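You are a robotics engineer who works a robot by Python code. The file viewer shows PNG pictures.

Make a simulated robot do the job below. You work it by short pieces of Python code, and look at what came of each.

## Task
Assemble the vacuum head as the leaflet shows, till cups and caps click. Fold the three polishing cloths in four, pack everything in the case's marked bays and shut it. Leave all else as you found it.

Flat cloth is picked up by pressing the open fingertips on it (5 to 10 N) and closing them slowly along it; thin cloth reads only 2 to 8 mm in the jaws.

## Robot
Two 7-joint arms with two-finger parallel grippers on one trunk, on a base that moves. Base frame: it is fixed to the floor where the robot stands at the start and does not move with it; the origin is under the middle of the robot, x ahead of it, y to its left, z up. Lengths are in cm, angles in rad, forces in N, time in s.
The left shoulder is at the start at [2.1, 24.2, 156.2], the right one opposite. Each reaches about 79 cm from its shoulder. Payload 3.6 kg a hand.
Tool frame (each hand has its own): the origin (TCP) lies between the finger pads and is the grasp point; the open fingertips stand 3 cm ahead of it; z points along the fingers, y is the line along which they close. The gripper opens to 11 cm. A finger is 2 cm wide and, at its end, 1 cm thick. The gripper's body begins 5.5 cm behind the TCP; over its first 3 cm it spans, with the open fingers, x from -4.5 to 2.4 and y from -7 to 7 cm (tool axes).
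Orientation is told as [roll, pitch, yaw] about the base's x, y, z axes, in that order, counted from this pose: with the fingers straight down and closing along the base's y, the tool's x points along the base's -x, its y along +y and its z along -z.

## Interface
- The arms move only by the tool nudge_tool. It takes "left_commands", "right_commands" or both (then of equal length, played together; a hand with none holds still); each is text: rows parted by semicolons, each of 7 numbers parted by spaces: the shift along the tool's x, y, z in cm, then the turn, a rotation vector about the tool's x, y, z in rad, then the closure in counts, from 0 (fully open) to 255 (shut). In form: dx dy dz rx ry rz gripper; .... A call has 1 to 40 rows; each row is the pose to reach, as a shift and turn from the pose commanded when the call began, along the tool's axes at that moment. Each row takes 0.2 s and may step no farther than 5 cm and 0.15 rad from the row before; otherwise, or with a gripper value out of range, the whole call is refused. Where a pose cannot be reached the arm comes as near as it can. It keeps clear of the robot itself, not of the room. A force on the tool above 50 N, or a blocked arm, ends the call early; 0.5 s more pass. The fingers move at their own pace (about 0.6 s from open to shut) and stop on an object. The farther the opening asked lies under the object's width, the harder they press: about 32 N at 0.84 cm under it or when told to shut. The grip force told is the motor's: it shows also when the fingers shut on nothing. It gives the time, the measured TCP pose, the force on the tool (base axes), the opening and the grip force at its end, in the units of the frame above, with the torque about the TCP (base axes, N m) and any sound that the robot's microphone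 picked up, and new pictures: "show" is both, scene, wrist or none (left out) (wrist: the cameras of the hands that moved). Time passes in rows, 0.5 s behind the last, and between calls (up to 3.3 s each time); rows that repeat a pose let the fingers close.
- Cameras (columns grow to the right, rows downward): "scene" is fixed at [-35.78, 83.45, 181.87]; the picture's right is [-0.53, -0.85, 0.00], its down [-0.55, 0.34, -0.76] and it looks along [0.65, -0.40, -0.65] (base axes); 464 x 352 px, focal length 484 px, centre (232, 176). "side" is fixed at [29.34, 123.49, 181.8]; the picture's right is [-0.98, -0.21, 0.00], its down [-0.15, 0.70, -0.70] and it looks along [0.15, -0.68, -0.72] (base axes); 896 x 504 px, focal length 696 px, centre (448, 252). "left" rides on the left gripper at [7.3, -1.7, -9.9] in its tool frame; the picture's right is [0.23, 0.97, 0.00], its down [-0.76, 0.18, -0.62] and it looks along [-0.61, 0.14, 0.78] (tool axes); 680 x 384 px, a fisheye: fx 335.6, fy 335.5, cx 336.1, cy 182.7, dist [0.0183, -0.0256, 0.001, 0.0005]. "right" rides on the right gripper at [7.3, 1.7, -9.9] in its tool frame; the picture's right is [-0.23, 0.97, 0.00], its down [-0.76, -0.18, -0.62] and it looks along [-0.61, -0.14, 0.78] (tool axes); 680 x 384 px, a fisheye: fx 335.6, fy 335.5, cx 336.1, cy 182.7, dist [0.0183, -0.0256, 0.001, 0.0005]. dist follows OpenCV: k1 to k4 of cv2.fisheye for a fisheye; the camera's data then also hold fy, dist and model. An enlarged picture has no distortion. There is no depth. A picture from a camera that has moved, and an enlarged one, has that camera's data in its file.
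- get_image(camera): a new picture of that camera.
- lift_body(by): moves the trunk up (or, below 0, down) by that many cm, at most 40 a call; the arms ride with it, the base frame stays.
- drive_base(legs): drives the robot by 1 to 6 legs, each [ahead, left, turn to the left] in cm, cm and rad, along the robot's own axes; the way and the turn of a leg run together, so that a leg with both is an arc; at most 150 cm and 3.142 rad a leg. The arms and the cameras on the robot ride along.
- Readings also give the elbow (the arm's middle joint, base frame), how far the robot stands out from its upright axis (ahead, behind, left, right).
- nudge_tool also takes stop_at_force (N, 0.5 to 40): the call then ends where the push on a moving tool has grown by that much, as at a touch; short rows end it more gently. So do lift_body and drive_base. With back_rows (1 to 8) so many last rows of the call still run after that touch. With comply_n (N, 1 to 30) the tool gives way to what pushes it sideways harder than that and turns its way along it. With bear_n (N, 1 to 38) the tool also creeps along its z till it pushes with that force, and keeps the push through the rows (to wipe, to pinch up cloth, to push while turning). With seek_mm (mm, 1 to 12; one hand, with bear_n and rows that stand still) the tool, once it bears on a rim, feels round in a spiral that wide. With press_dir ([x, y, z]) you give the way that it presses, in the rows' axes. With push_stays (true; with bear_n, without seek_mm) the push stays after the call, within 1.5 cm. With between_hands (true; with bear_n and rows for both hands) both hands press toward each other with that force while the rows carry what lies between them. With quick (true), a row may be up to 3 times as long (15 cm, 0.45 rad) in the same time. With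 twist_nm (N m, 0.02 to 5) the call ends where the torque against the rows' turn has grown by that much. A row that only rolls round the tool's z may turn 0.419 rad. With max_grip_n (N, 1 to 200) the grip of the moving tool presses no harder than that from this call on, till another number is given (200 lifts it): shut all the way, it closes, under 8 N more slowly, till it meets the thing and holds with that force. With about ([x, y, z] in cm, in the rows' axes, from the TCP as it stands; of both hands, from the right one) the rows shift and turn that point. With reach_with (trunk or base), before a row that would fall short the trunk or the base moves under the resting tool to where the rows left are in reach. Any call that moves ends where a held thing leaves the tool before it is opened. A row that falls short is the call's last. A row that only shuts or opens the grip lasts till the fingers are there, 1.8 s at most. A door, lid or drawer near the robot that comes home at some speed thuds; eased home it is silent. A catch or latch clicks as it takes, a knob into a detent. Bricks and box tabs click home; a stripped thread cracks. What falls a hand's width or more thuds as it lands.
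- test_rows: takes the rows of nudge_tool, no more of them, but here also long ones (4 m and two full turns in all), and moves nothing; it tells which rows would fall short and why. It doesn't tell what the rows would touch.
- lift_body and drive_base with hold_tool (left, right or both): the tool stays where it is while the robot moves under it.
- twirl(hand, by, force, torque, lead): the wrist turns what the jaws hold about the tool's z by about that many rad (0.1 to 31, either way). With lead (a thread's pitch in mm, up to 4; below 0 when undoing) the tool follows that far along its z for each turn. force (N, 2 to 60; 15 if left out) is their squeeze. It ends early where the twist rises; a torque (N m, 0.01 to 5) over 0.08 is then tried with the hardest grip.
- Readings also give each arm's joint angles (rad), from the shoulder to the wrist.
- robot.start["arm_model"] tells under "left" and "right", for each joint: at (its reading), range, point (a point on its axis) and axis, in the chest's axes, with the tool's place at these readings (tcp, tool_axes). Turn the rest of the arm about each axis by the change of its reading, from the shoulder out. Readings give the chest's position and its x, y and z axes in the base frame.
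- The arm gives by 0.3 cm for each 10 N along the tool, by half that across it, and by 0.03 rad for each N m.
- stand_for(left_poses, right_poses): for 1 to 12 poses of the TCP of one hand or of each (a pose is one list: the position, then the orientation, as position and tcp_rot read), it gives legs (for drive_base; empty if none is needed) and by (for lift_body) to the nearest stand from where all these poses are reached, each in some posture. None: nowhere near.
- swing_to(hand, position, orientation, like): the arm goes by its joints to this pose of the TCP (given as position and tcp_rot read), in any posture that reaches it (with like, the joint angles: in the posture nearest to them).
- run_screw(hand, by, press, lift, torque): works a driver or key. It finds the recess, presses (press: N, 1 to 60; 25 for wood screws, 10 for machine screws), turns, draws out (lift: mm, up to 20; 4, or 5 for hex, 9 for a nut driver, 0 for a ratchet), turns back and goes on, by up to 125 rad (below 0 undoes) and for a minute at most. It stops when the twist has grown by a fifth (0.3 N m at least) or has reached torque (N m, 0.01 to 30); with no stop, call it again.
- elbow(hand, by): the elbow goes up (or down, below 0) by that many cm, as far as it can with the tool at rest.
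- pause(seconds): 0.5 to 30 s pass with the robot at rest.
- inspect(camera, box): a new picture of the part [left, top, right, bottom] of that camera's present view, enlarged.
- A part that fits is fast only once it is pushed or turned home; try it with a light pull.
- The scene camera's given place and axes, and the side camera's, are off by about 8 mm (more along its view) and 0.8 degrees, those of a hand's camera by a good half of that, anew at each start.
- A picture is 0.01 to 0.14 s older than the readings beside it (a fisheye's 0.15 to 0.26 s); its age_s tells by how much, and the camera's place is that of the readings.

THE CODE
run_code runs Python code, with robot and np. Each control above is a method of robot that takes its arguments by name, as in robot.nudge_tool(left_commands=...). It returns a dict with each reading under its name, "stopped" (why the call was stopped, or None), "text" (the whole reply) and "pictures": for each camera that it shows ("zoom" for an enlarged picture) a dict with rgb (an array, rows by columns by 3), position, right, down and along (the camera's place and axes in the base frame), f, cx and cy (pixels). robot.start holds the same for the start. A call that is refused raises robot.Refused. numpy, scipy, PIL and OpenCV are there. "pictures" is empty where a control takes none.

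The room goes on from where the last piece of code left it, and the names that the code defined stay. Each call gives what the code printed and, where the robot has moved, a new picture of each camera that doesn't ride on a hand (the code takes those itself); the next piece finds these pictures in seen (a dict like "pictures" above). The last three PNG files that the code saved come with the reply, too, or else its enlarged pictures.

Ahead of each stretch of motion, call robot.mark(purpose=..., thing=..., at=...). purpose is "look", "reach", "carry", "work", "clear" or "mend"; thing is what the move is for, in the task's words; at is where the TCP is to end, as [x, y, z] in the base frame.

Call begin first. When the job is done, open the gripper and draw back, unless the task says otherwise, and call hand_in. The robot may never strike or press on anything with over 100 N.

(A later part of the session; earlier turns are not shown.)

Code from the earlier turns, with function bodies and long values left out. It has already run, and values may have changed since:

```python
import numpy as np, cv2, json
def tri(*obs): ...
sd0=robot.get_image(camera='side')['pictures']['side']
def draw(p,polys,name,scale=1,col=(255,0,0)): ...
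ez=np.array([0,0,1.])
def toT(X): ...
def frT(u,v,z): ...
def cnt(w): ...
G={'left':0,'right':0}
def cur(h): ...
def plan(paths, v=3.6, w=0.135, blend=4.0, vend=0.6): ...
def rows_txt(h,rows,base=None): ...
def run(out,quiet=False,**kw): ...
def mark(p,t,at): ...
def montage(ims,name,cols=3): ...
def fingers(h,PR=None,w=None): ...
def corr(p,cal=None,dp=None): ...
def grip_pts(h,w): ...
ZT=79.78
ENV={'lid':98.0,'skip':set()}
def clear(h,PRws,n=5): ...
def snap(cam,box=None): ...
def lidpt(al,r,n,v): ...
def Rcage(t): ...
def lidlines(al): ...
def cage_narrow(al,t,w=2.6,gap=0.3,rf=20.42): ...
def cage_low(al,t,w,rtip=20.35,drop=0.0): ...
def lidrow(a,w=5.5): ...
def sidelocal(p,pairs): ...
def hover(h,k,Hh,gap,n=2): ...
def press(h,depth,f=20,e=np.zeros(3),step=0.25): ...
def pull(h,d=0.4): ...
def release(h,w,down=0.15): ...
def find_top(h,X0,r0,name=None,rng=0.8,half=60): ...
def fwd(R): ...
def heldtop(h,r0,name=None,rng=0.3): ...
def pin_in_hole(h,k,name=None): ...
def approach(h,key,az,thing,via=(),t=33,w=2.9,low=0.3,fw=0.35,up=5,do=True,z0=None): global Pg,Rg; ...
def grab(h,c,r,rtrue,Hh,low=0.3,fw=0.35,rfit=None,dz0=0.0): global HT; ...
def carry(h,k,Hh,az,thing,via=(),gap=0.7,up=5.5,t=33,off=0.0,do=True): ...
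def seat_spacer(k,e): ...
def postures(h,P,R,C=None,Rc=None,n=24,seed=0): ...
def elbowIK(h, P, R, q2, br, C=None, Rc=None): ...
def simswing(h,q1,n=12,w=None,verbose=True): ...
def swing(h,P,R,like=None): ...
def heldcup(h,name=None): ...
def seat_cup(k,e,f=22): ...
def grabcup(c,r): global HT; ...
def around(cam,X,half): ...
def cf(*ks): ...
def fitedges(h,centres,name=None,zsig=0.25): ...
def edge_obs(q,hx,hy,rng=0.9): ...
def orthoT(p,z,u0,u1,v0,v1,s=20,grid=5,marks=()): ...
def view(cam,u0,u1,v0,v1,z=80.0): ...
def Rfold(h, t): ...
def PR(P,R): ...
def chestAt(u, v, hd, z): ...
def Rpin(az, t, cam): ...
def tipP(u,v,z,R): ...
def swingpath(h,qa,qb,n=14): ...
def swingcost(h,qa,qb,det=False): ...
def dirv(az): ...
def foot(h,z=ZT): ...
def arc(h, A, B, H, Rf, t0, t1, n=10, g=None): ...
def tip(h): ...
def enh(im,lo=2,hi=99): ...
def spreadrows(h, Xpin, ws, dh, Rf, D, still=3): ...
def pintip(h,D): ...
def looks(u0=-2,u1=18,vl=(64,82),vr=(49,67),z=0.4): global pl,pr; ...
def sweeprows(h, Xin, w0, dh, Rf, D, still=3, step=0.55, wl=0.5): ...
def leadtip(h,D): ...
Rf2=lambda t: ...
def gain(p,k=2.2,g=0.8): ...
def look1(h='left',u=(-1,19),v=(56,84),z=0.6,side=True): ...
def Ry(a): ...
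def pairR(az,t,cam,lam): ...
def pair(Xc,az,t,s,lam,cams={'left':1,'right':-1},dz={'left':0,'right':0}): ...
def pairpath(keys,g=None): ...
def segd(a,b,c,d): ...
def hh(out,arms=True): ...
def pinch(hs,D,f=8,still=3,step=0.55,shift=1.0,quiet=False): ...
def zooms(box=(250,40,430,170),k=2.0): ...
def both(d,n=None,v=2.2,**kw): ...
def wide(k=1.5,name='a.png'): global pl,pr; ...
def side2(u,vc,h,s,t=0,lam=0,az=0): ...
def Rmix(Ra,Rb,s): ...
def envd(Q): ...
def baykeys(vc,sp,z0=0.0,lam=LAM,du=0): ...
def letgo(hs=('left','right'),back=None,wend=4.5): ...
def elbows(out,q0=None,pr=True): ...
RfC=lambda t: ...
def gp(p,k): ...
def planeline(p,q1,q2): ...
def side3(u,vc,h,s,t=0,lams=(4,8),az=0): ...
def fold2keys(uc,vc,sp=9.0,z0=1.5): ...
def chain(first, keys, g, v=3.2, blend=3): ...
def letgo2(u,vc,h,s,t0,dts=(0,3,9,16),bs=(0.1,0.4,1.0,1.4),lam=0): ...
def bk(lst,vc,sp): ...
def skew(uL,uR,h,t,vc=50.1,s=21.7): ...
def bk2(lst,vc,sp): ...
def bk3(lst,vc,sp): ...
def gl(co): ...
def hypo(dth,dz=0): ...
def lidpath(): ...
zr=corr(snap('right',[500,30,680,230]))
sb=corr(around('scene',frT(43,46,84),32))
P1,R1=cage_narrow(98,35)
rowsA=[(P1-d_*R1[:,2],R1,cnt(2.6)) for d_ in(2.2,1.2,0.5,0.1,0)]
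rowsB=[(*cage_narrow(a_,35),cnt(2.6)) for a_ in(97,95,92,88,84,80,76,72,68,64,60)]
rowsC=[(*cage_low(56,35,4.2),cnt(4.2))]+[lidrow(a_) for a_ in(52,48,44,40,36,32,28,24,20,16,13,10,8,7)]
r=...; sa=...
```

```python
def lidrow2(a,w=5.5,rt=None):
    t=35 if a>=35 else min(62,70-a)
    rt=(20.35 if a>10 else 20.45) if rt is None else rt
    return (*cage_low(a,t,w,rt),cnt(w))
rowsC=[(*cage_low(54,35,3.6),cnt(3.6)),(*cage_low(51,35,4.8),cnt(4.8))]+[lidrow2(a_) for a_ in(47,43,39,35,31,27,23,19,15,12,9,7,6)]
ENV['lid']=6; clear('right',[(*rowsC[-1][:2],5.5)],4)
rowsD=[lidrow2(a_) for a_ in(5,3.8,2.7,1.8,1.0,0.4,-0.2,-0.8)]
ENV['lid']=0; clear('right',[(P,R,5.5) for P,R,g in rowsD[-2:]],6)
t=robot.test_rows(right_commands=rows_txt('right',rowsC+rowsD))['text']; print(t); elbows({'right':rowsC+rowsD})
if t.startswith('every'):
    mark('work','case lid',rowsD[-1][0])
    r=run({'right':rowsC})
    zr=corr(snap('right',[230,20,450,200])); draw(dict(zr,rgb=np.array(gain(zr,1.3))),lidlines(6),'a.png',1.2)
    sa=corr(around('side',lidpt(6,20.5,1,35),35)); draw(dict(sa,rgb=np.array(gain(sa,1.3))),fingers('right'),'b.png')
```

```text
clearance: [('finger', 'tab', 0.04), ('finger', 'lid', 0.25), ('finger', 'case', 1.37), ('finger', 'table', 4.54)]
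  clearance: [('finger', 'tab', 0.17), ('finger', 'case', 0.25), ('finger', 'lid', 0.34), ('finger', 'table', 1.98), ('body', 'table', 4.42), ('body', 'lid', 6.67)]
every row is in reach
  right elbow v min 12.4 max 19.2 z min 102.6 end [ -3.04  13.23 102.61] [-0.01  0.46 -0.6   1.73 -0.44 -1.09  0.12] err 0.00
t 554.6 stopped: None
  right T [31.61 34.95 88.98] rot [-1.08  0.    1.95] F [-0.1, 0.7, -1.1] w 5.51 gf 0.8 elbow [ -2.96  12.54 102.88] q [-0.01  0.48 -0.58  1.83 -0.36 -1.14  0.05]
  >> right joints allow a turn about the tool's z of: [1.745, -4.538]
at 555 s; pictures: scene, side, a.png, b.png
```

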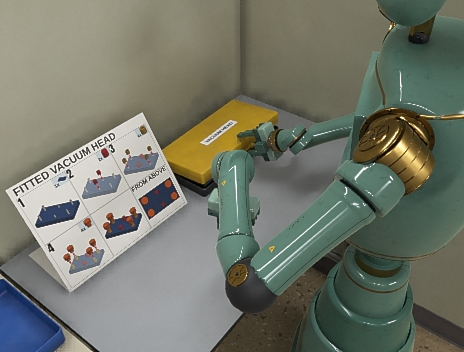

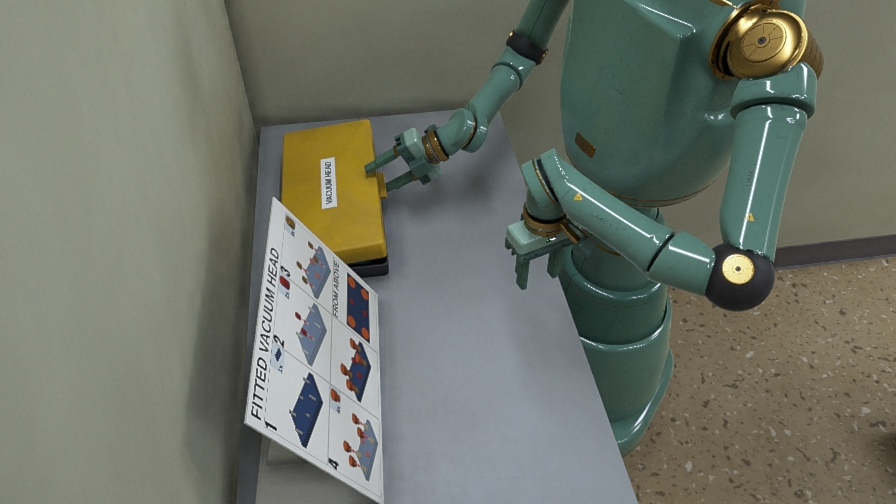

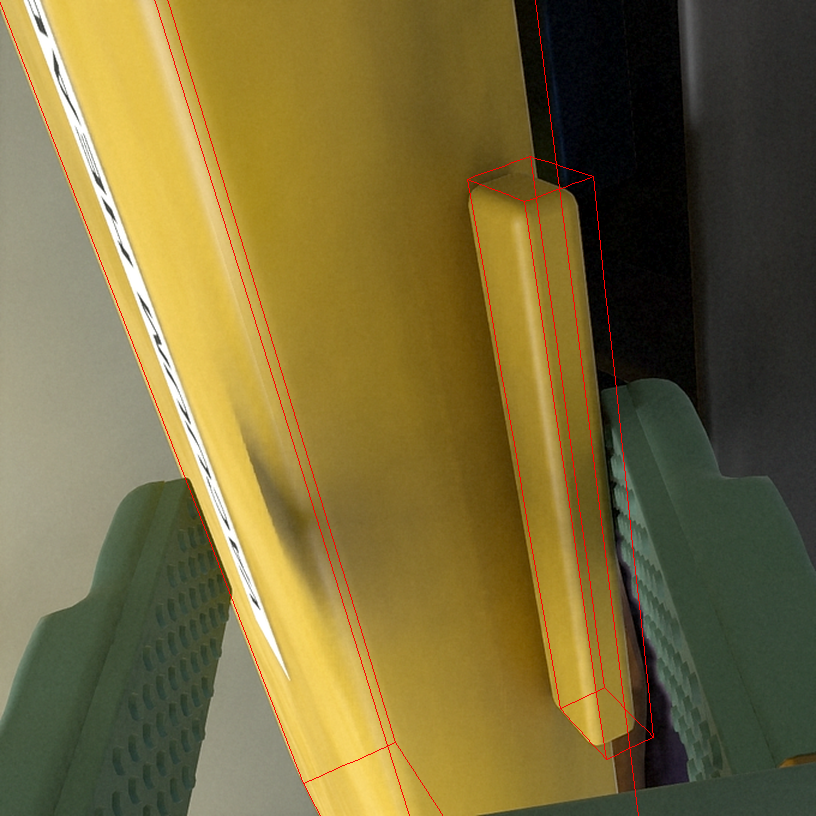

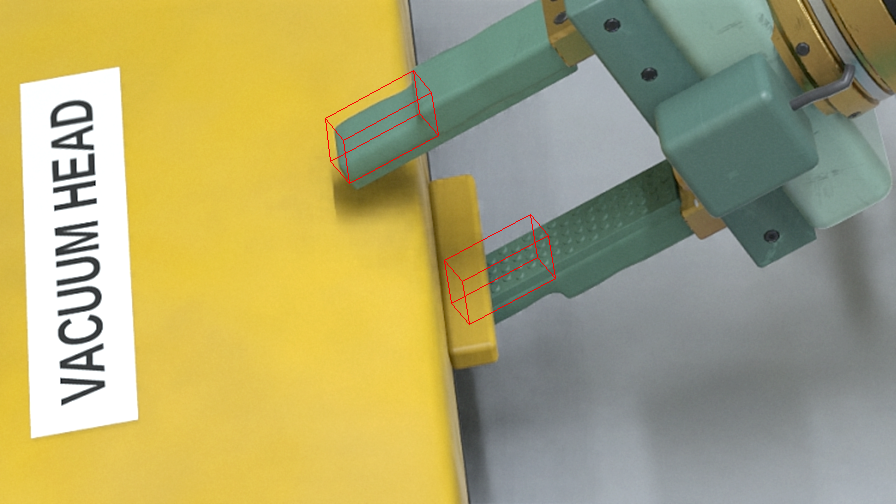

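```python
Pl_,Rl_,gl_=rowsD[-1]
rowsE=rowsD+[(Pl_-0.2*(k_+1)*ez,Rl_,gl_) for k_ in range(6)]
r=run({'right':rowsE},stop_at_force=6)
print(r['text'][-400:])
zr=corr(snap('right',[230,20,450,200])); draw(dict(zr,rgb=np.array(gain(zr,1.5))),lidlines(0),'a.png',1.2)
sb=corr(around('scene',frT(36,50,83),30)); sa=corr(around('side',frT(35,54,83),30)); montage([gain(sa,1.5),gain(sb,1.5).resize((664,504))],'b.png',2)
```

```text
t 557.6 stopped: stopped in row 13 (right hand): the force on the tool changed by as much as was asked; the commanded pose now lies on the row's line, as far along as the tool got
  right T [31.42 34.95 86.24] rot [-1.09  0.    1.94] F [-0.3, -0.8, 1.9] w 5.51 gf 0.1 elbow [ -3.15  13.36 102.49] q [-0.01  0.45 -0.6   1.72 -0.46 -1.07  0.12]
  >> right joints allow a turn about the tool's z of: [1.92, -4.538]
  >> stopped in row 13 (right hand): the force on the tool changed by as much as was asked; the commanded pose now lies on the row's line, as far along as the tool got
 (down, up): [-42.9, 33.5]
robot x, y, heading: [15.87, 7.87, 0.678]
stands out: [49.0, 31.0, 50.0, 44.0]
chest position: [17.49, 9.01, 131.49]
chest axes: [[0.7776, 0.6261, -0.0571], [-0.6271, 0.7789, -0.0001], [0.0445, 0.0359, 0.9984]]
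stopped in row 13 (right hand): the force on the tool changed by as much as was asked; the commanded pose now lies on the row's line, as far along as the tool got
at 558 s; pictures: scene, side, a.png, b.png
```

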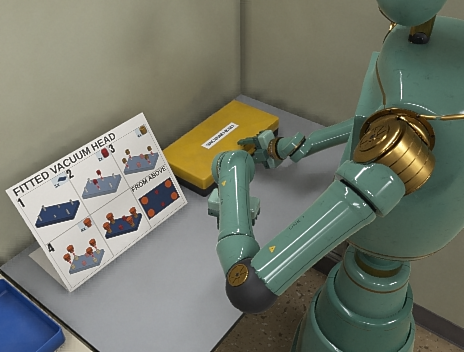

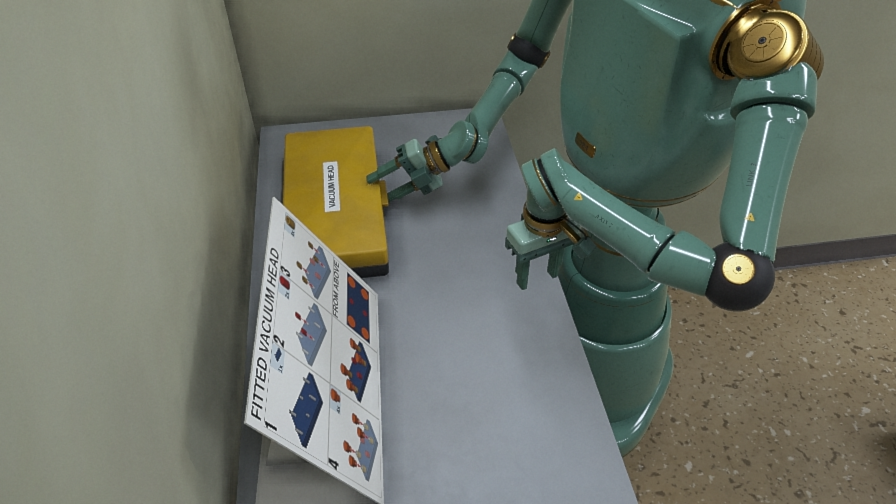

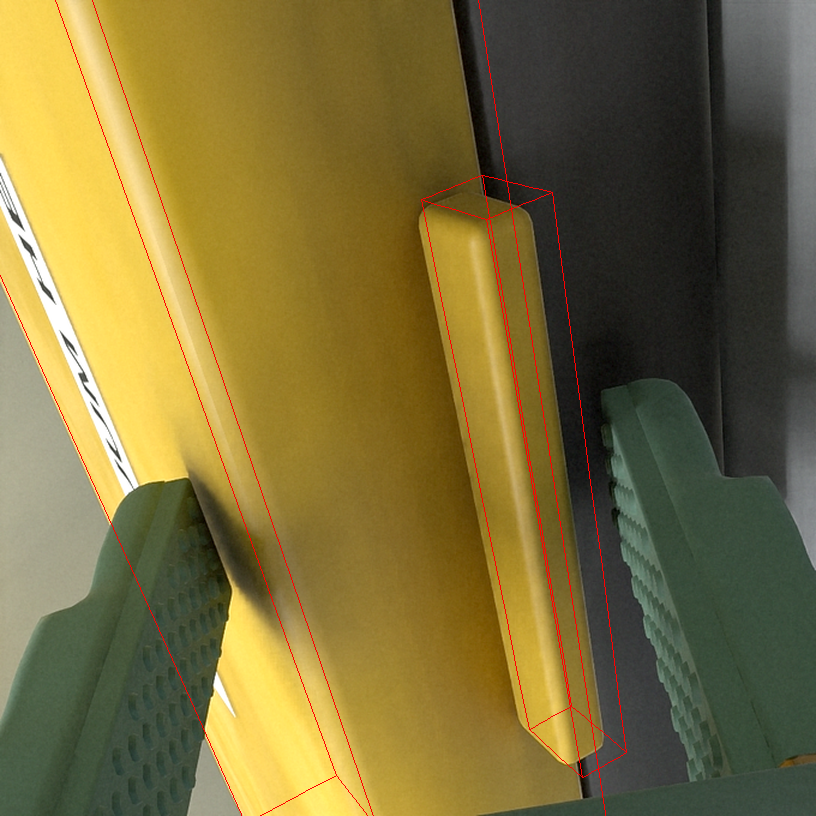

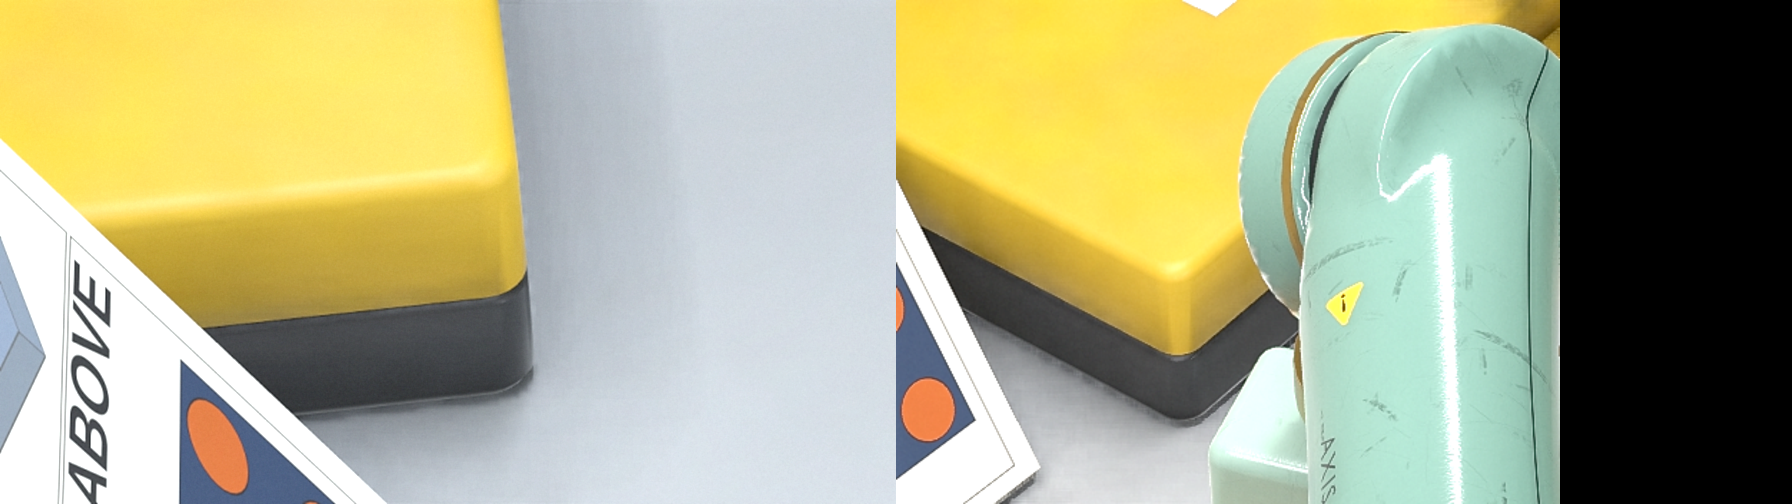

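```python
b4=snap('side',[360,245,400,280])
P_,R_=cur('right')
mark('work','case lid',P_-0.4*ez)
r=run({'right':[(P_-0.12*(k_+1)*ez,R_,G['right']) for k_ in range(9)]},stop_at_force=14)
print([k_ for k_ in r if 'sound' in k_.lower()], 'click' in r['text'])
af=snap('side',[360,245,400,280])
montage([gain(b4,1.5),gain(af,1.5)],'b.png',2)
zr=corr(snap('right',[230,20,450,200])); draw(dict(zr,rgb=np.array(gain(zr,1.5))),lidlines(0),'a.png',1.2)
```

```text
t 559.7 stopped: stopped in row 8 (right hand): the force on the tool changed by as much as was asked; the commanded pose now lies on the row's line, as far along as the tool got
  right T [31.44 34.95 86.16] rot [-1.1   0.    1.94] F [0.5, -0.2, 3.4] w 5.54 gf 1.4 elbow [ -3.3   13.52 102.41] q [-0.01  0.44 -0.59  1.71 -0.5  -1.06  0.14]
  >> right joints allow a turn about the tool's z of: [1.92, -4.538]
  >> stopped in row 8 (right hand): the force on the tool changed by as much as was asked; the commanded pose now lies on the row's line, as far along as the tool got
[] False
at 560 s; pictures: scene, side, b.png, a.png
```

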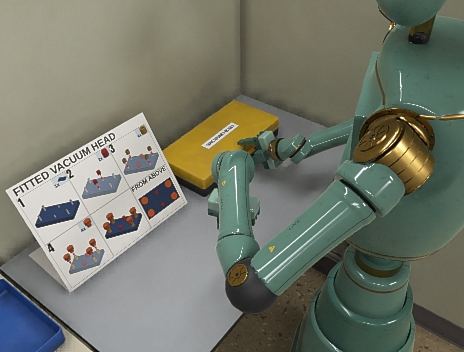

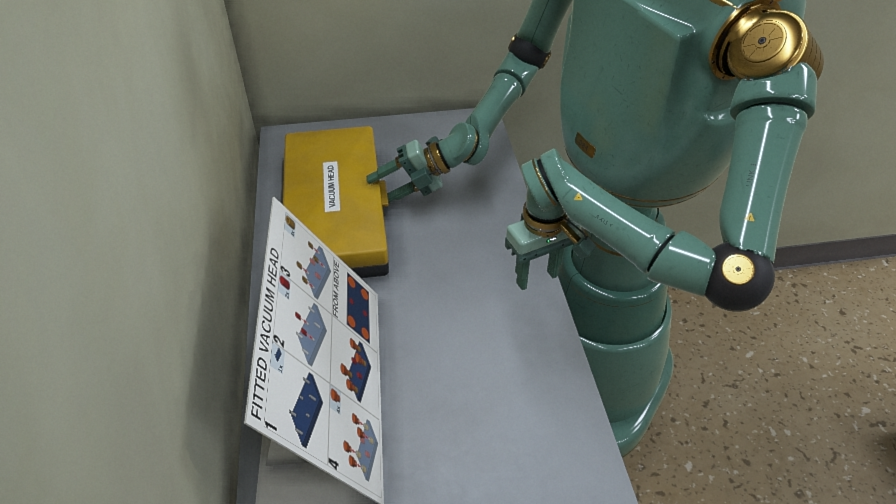

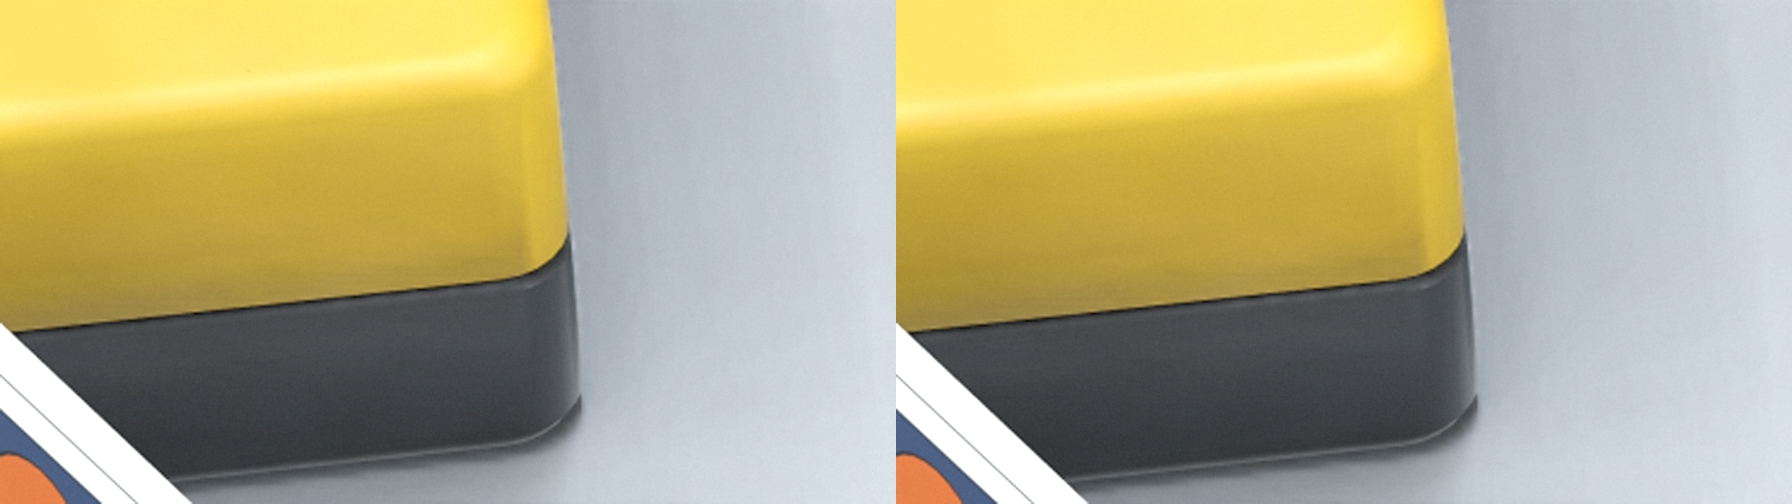

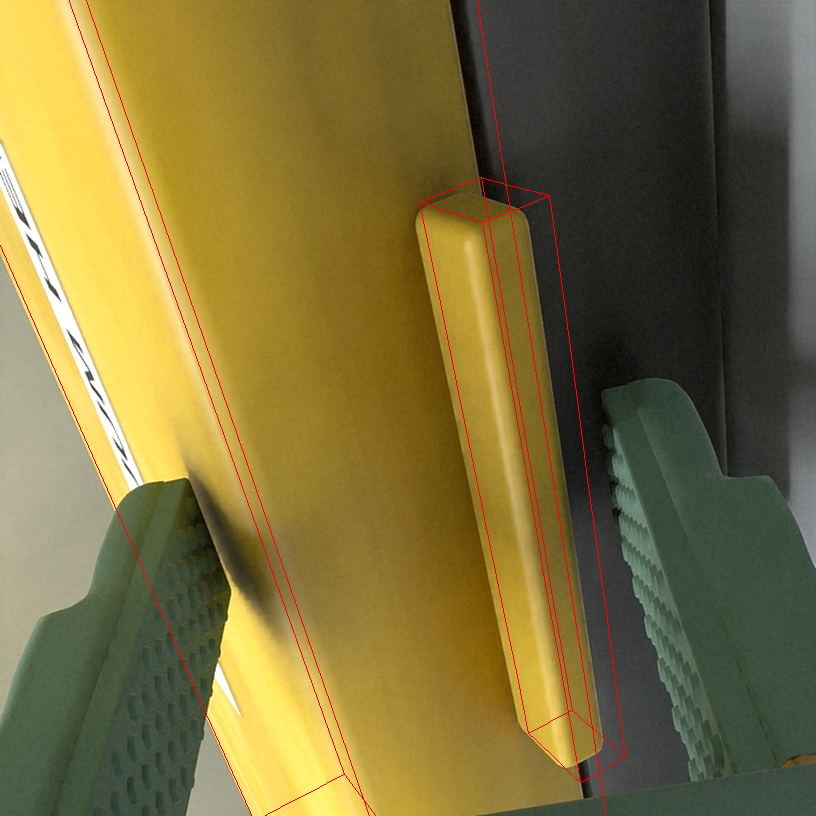

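```python
P_,R_=cur('right'); PL_,RL_=cur('left')
keys={'right':[(P_-3.2*R_[:,2],R_,cnt(5.6)),(frT(22,33.5,96),Rcage(38),0)],'left':[(PL_,RL_,cnt(6.5)),(PL_,RL_,0)]}
out=plan(keys,v=2.4,blend=1.2)
ENV['lid']=0; elbows(out); clear('right',[(P,R,11*(1-g/255)) for P,R,g in out['right']],5)
t=robot.test_rows(**{h+'_commands':rows_txt(h,r_) for h,r_ in out.items()})['text']; print(t)
if t.startswith('every'):
    mark('clear','case lid',out['right'][-1][0])
    r=run(out)
    wide(1.3)
    sa=corr(around('side',frT(43,35,84),90)); gain(sa,1.2).save('b.png')
    p=corr(snap('side')); p0=corr(sd0)
    montage([orthoT(p0,ZT,-2,62,-3,110,s=6,grid=10),orthoT(p,ZT,-2,62,-3,110,s=6,grid=10)],'c.png',2)
```

```text
right elbow v min 11.3 max 13.2 z min 102.4 end [ -8.31  13.07 102.37] [-0.19  0.39 -0.34  2.36  0.38 -1.82 -0.22] err 0.00
  left elbow v min 94.4 max 94.4 z min 114.0 end [-10.66  94.37 113.97] [ 0.81  0.74 -1.16  2.1   1.68 -2.08  0.33] err 0.00
  clearance: [('finger', 'tab', 0.53), ('finger', 'lid', 0.8), ('finger', 'case', 1.14), ('finger', 'table', 2.19), ('body', 'table', 4.45)]
every row is in reach
t 561.7 stopped: None
  right T [22.18 33.52 96.08] rot [-0.64  0.    1.95] F [0.4, 0.1, 0.1] w 11.02 gf 0.1 elbow [ -8.06  13.46 102.21] q [-0.18  0.38 -0.33  2.36  0.42 -1.86 -0.24]
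  left T [ 9.3  73.35 96.74] rot [ 0.   0.  -0.9] F [0.1, 0.5, -0.4] w 10.95 gf 0.1 elbow [-10.51  94.39 114.01] q [ 0.81  0.74 -1.17  2.1   1.68 -2.08  0.34]
  >> left joints allow a turn about the tool's z of: [3.316, -2.618]
  >> right joints allow a turn about the tool's z of: [1.047, -4.363]
at 562 s; pictures: scene, side, a.png, b.png, c.png
```

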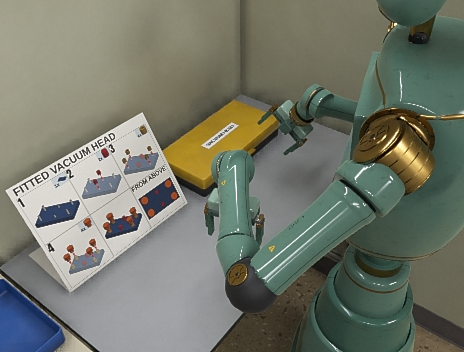

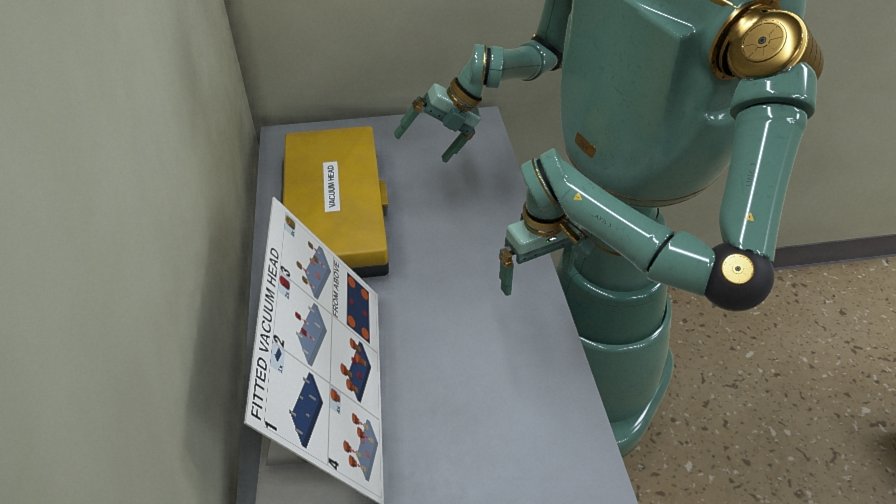

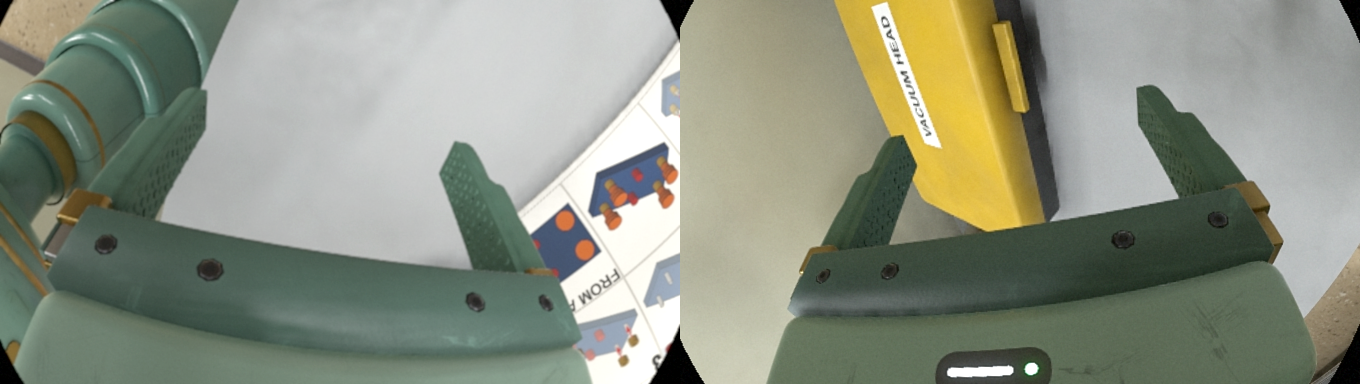

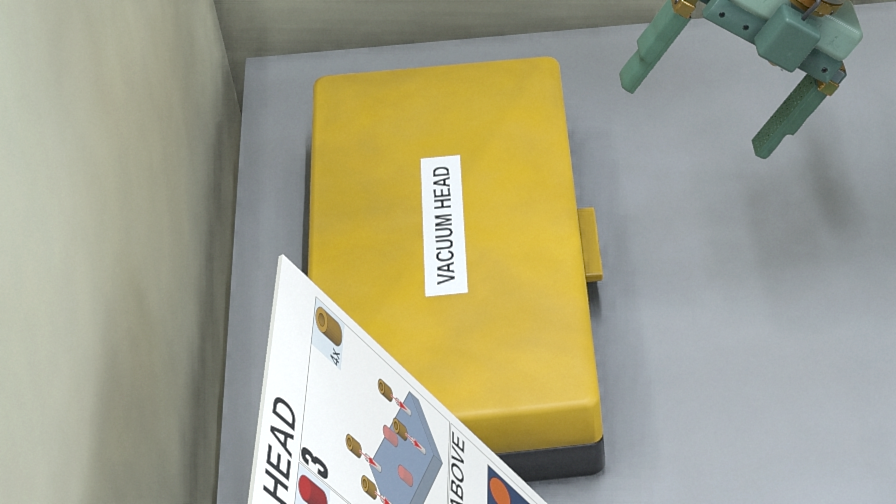

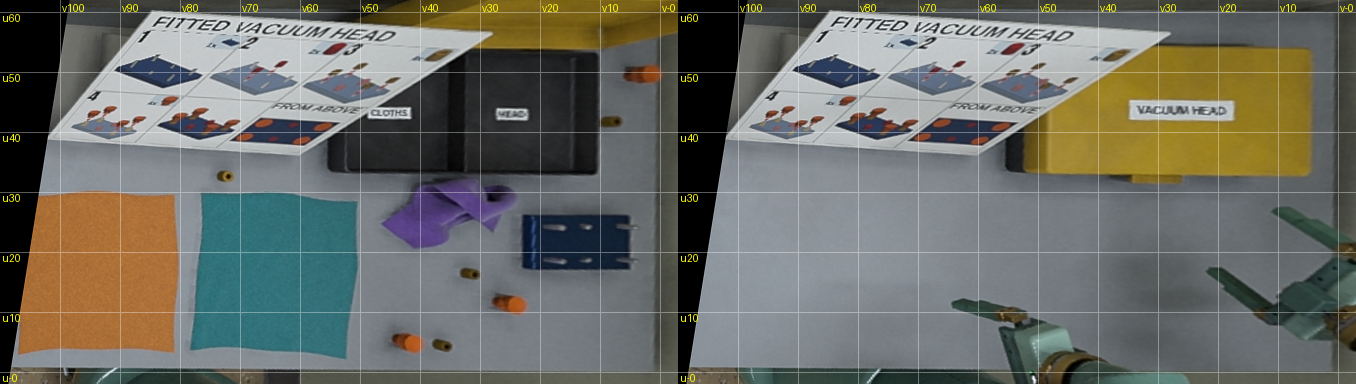

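Request:
hand_in()

```text
Handed in.
```

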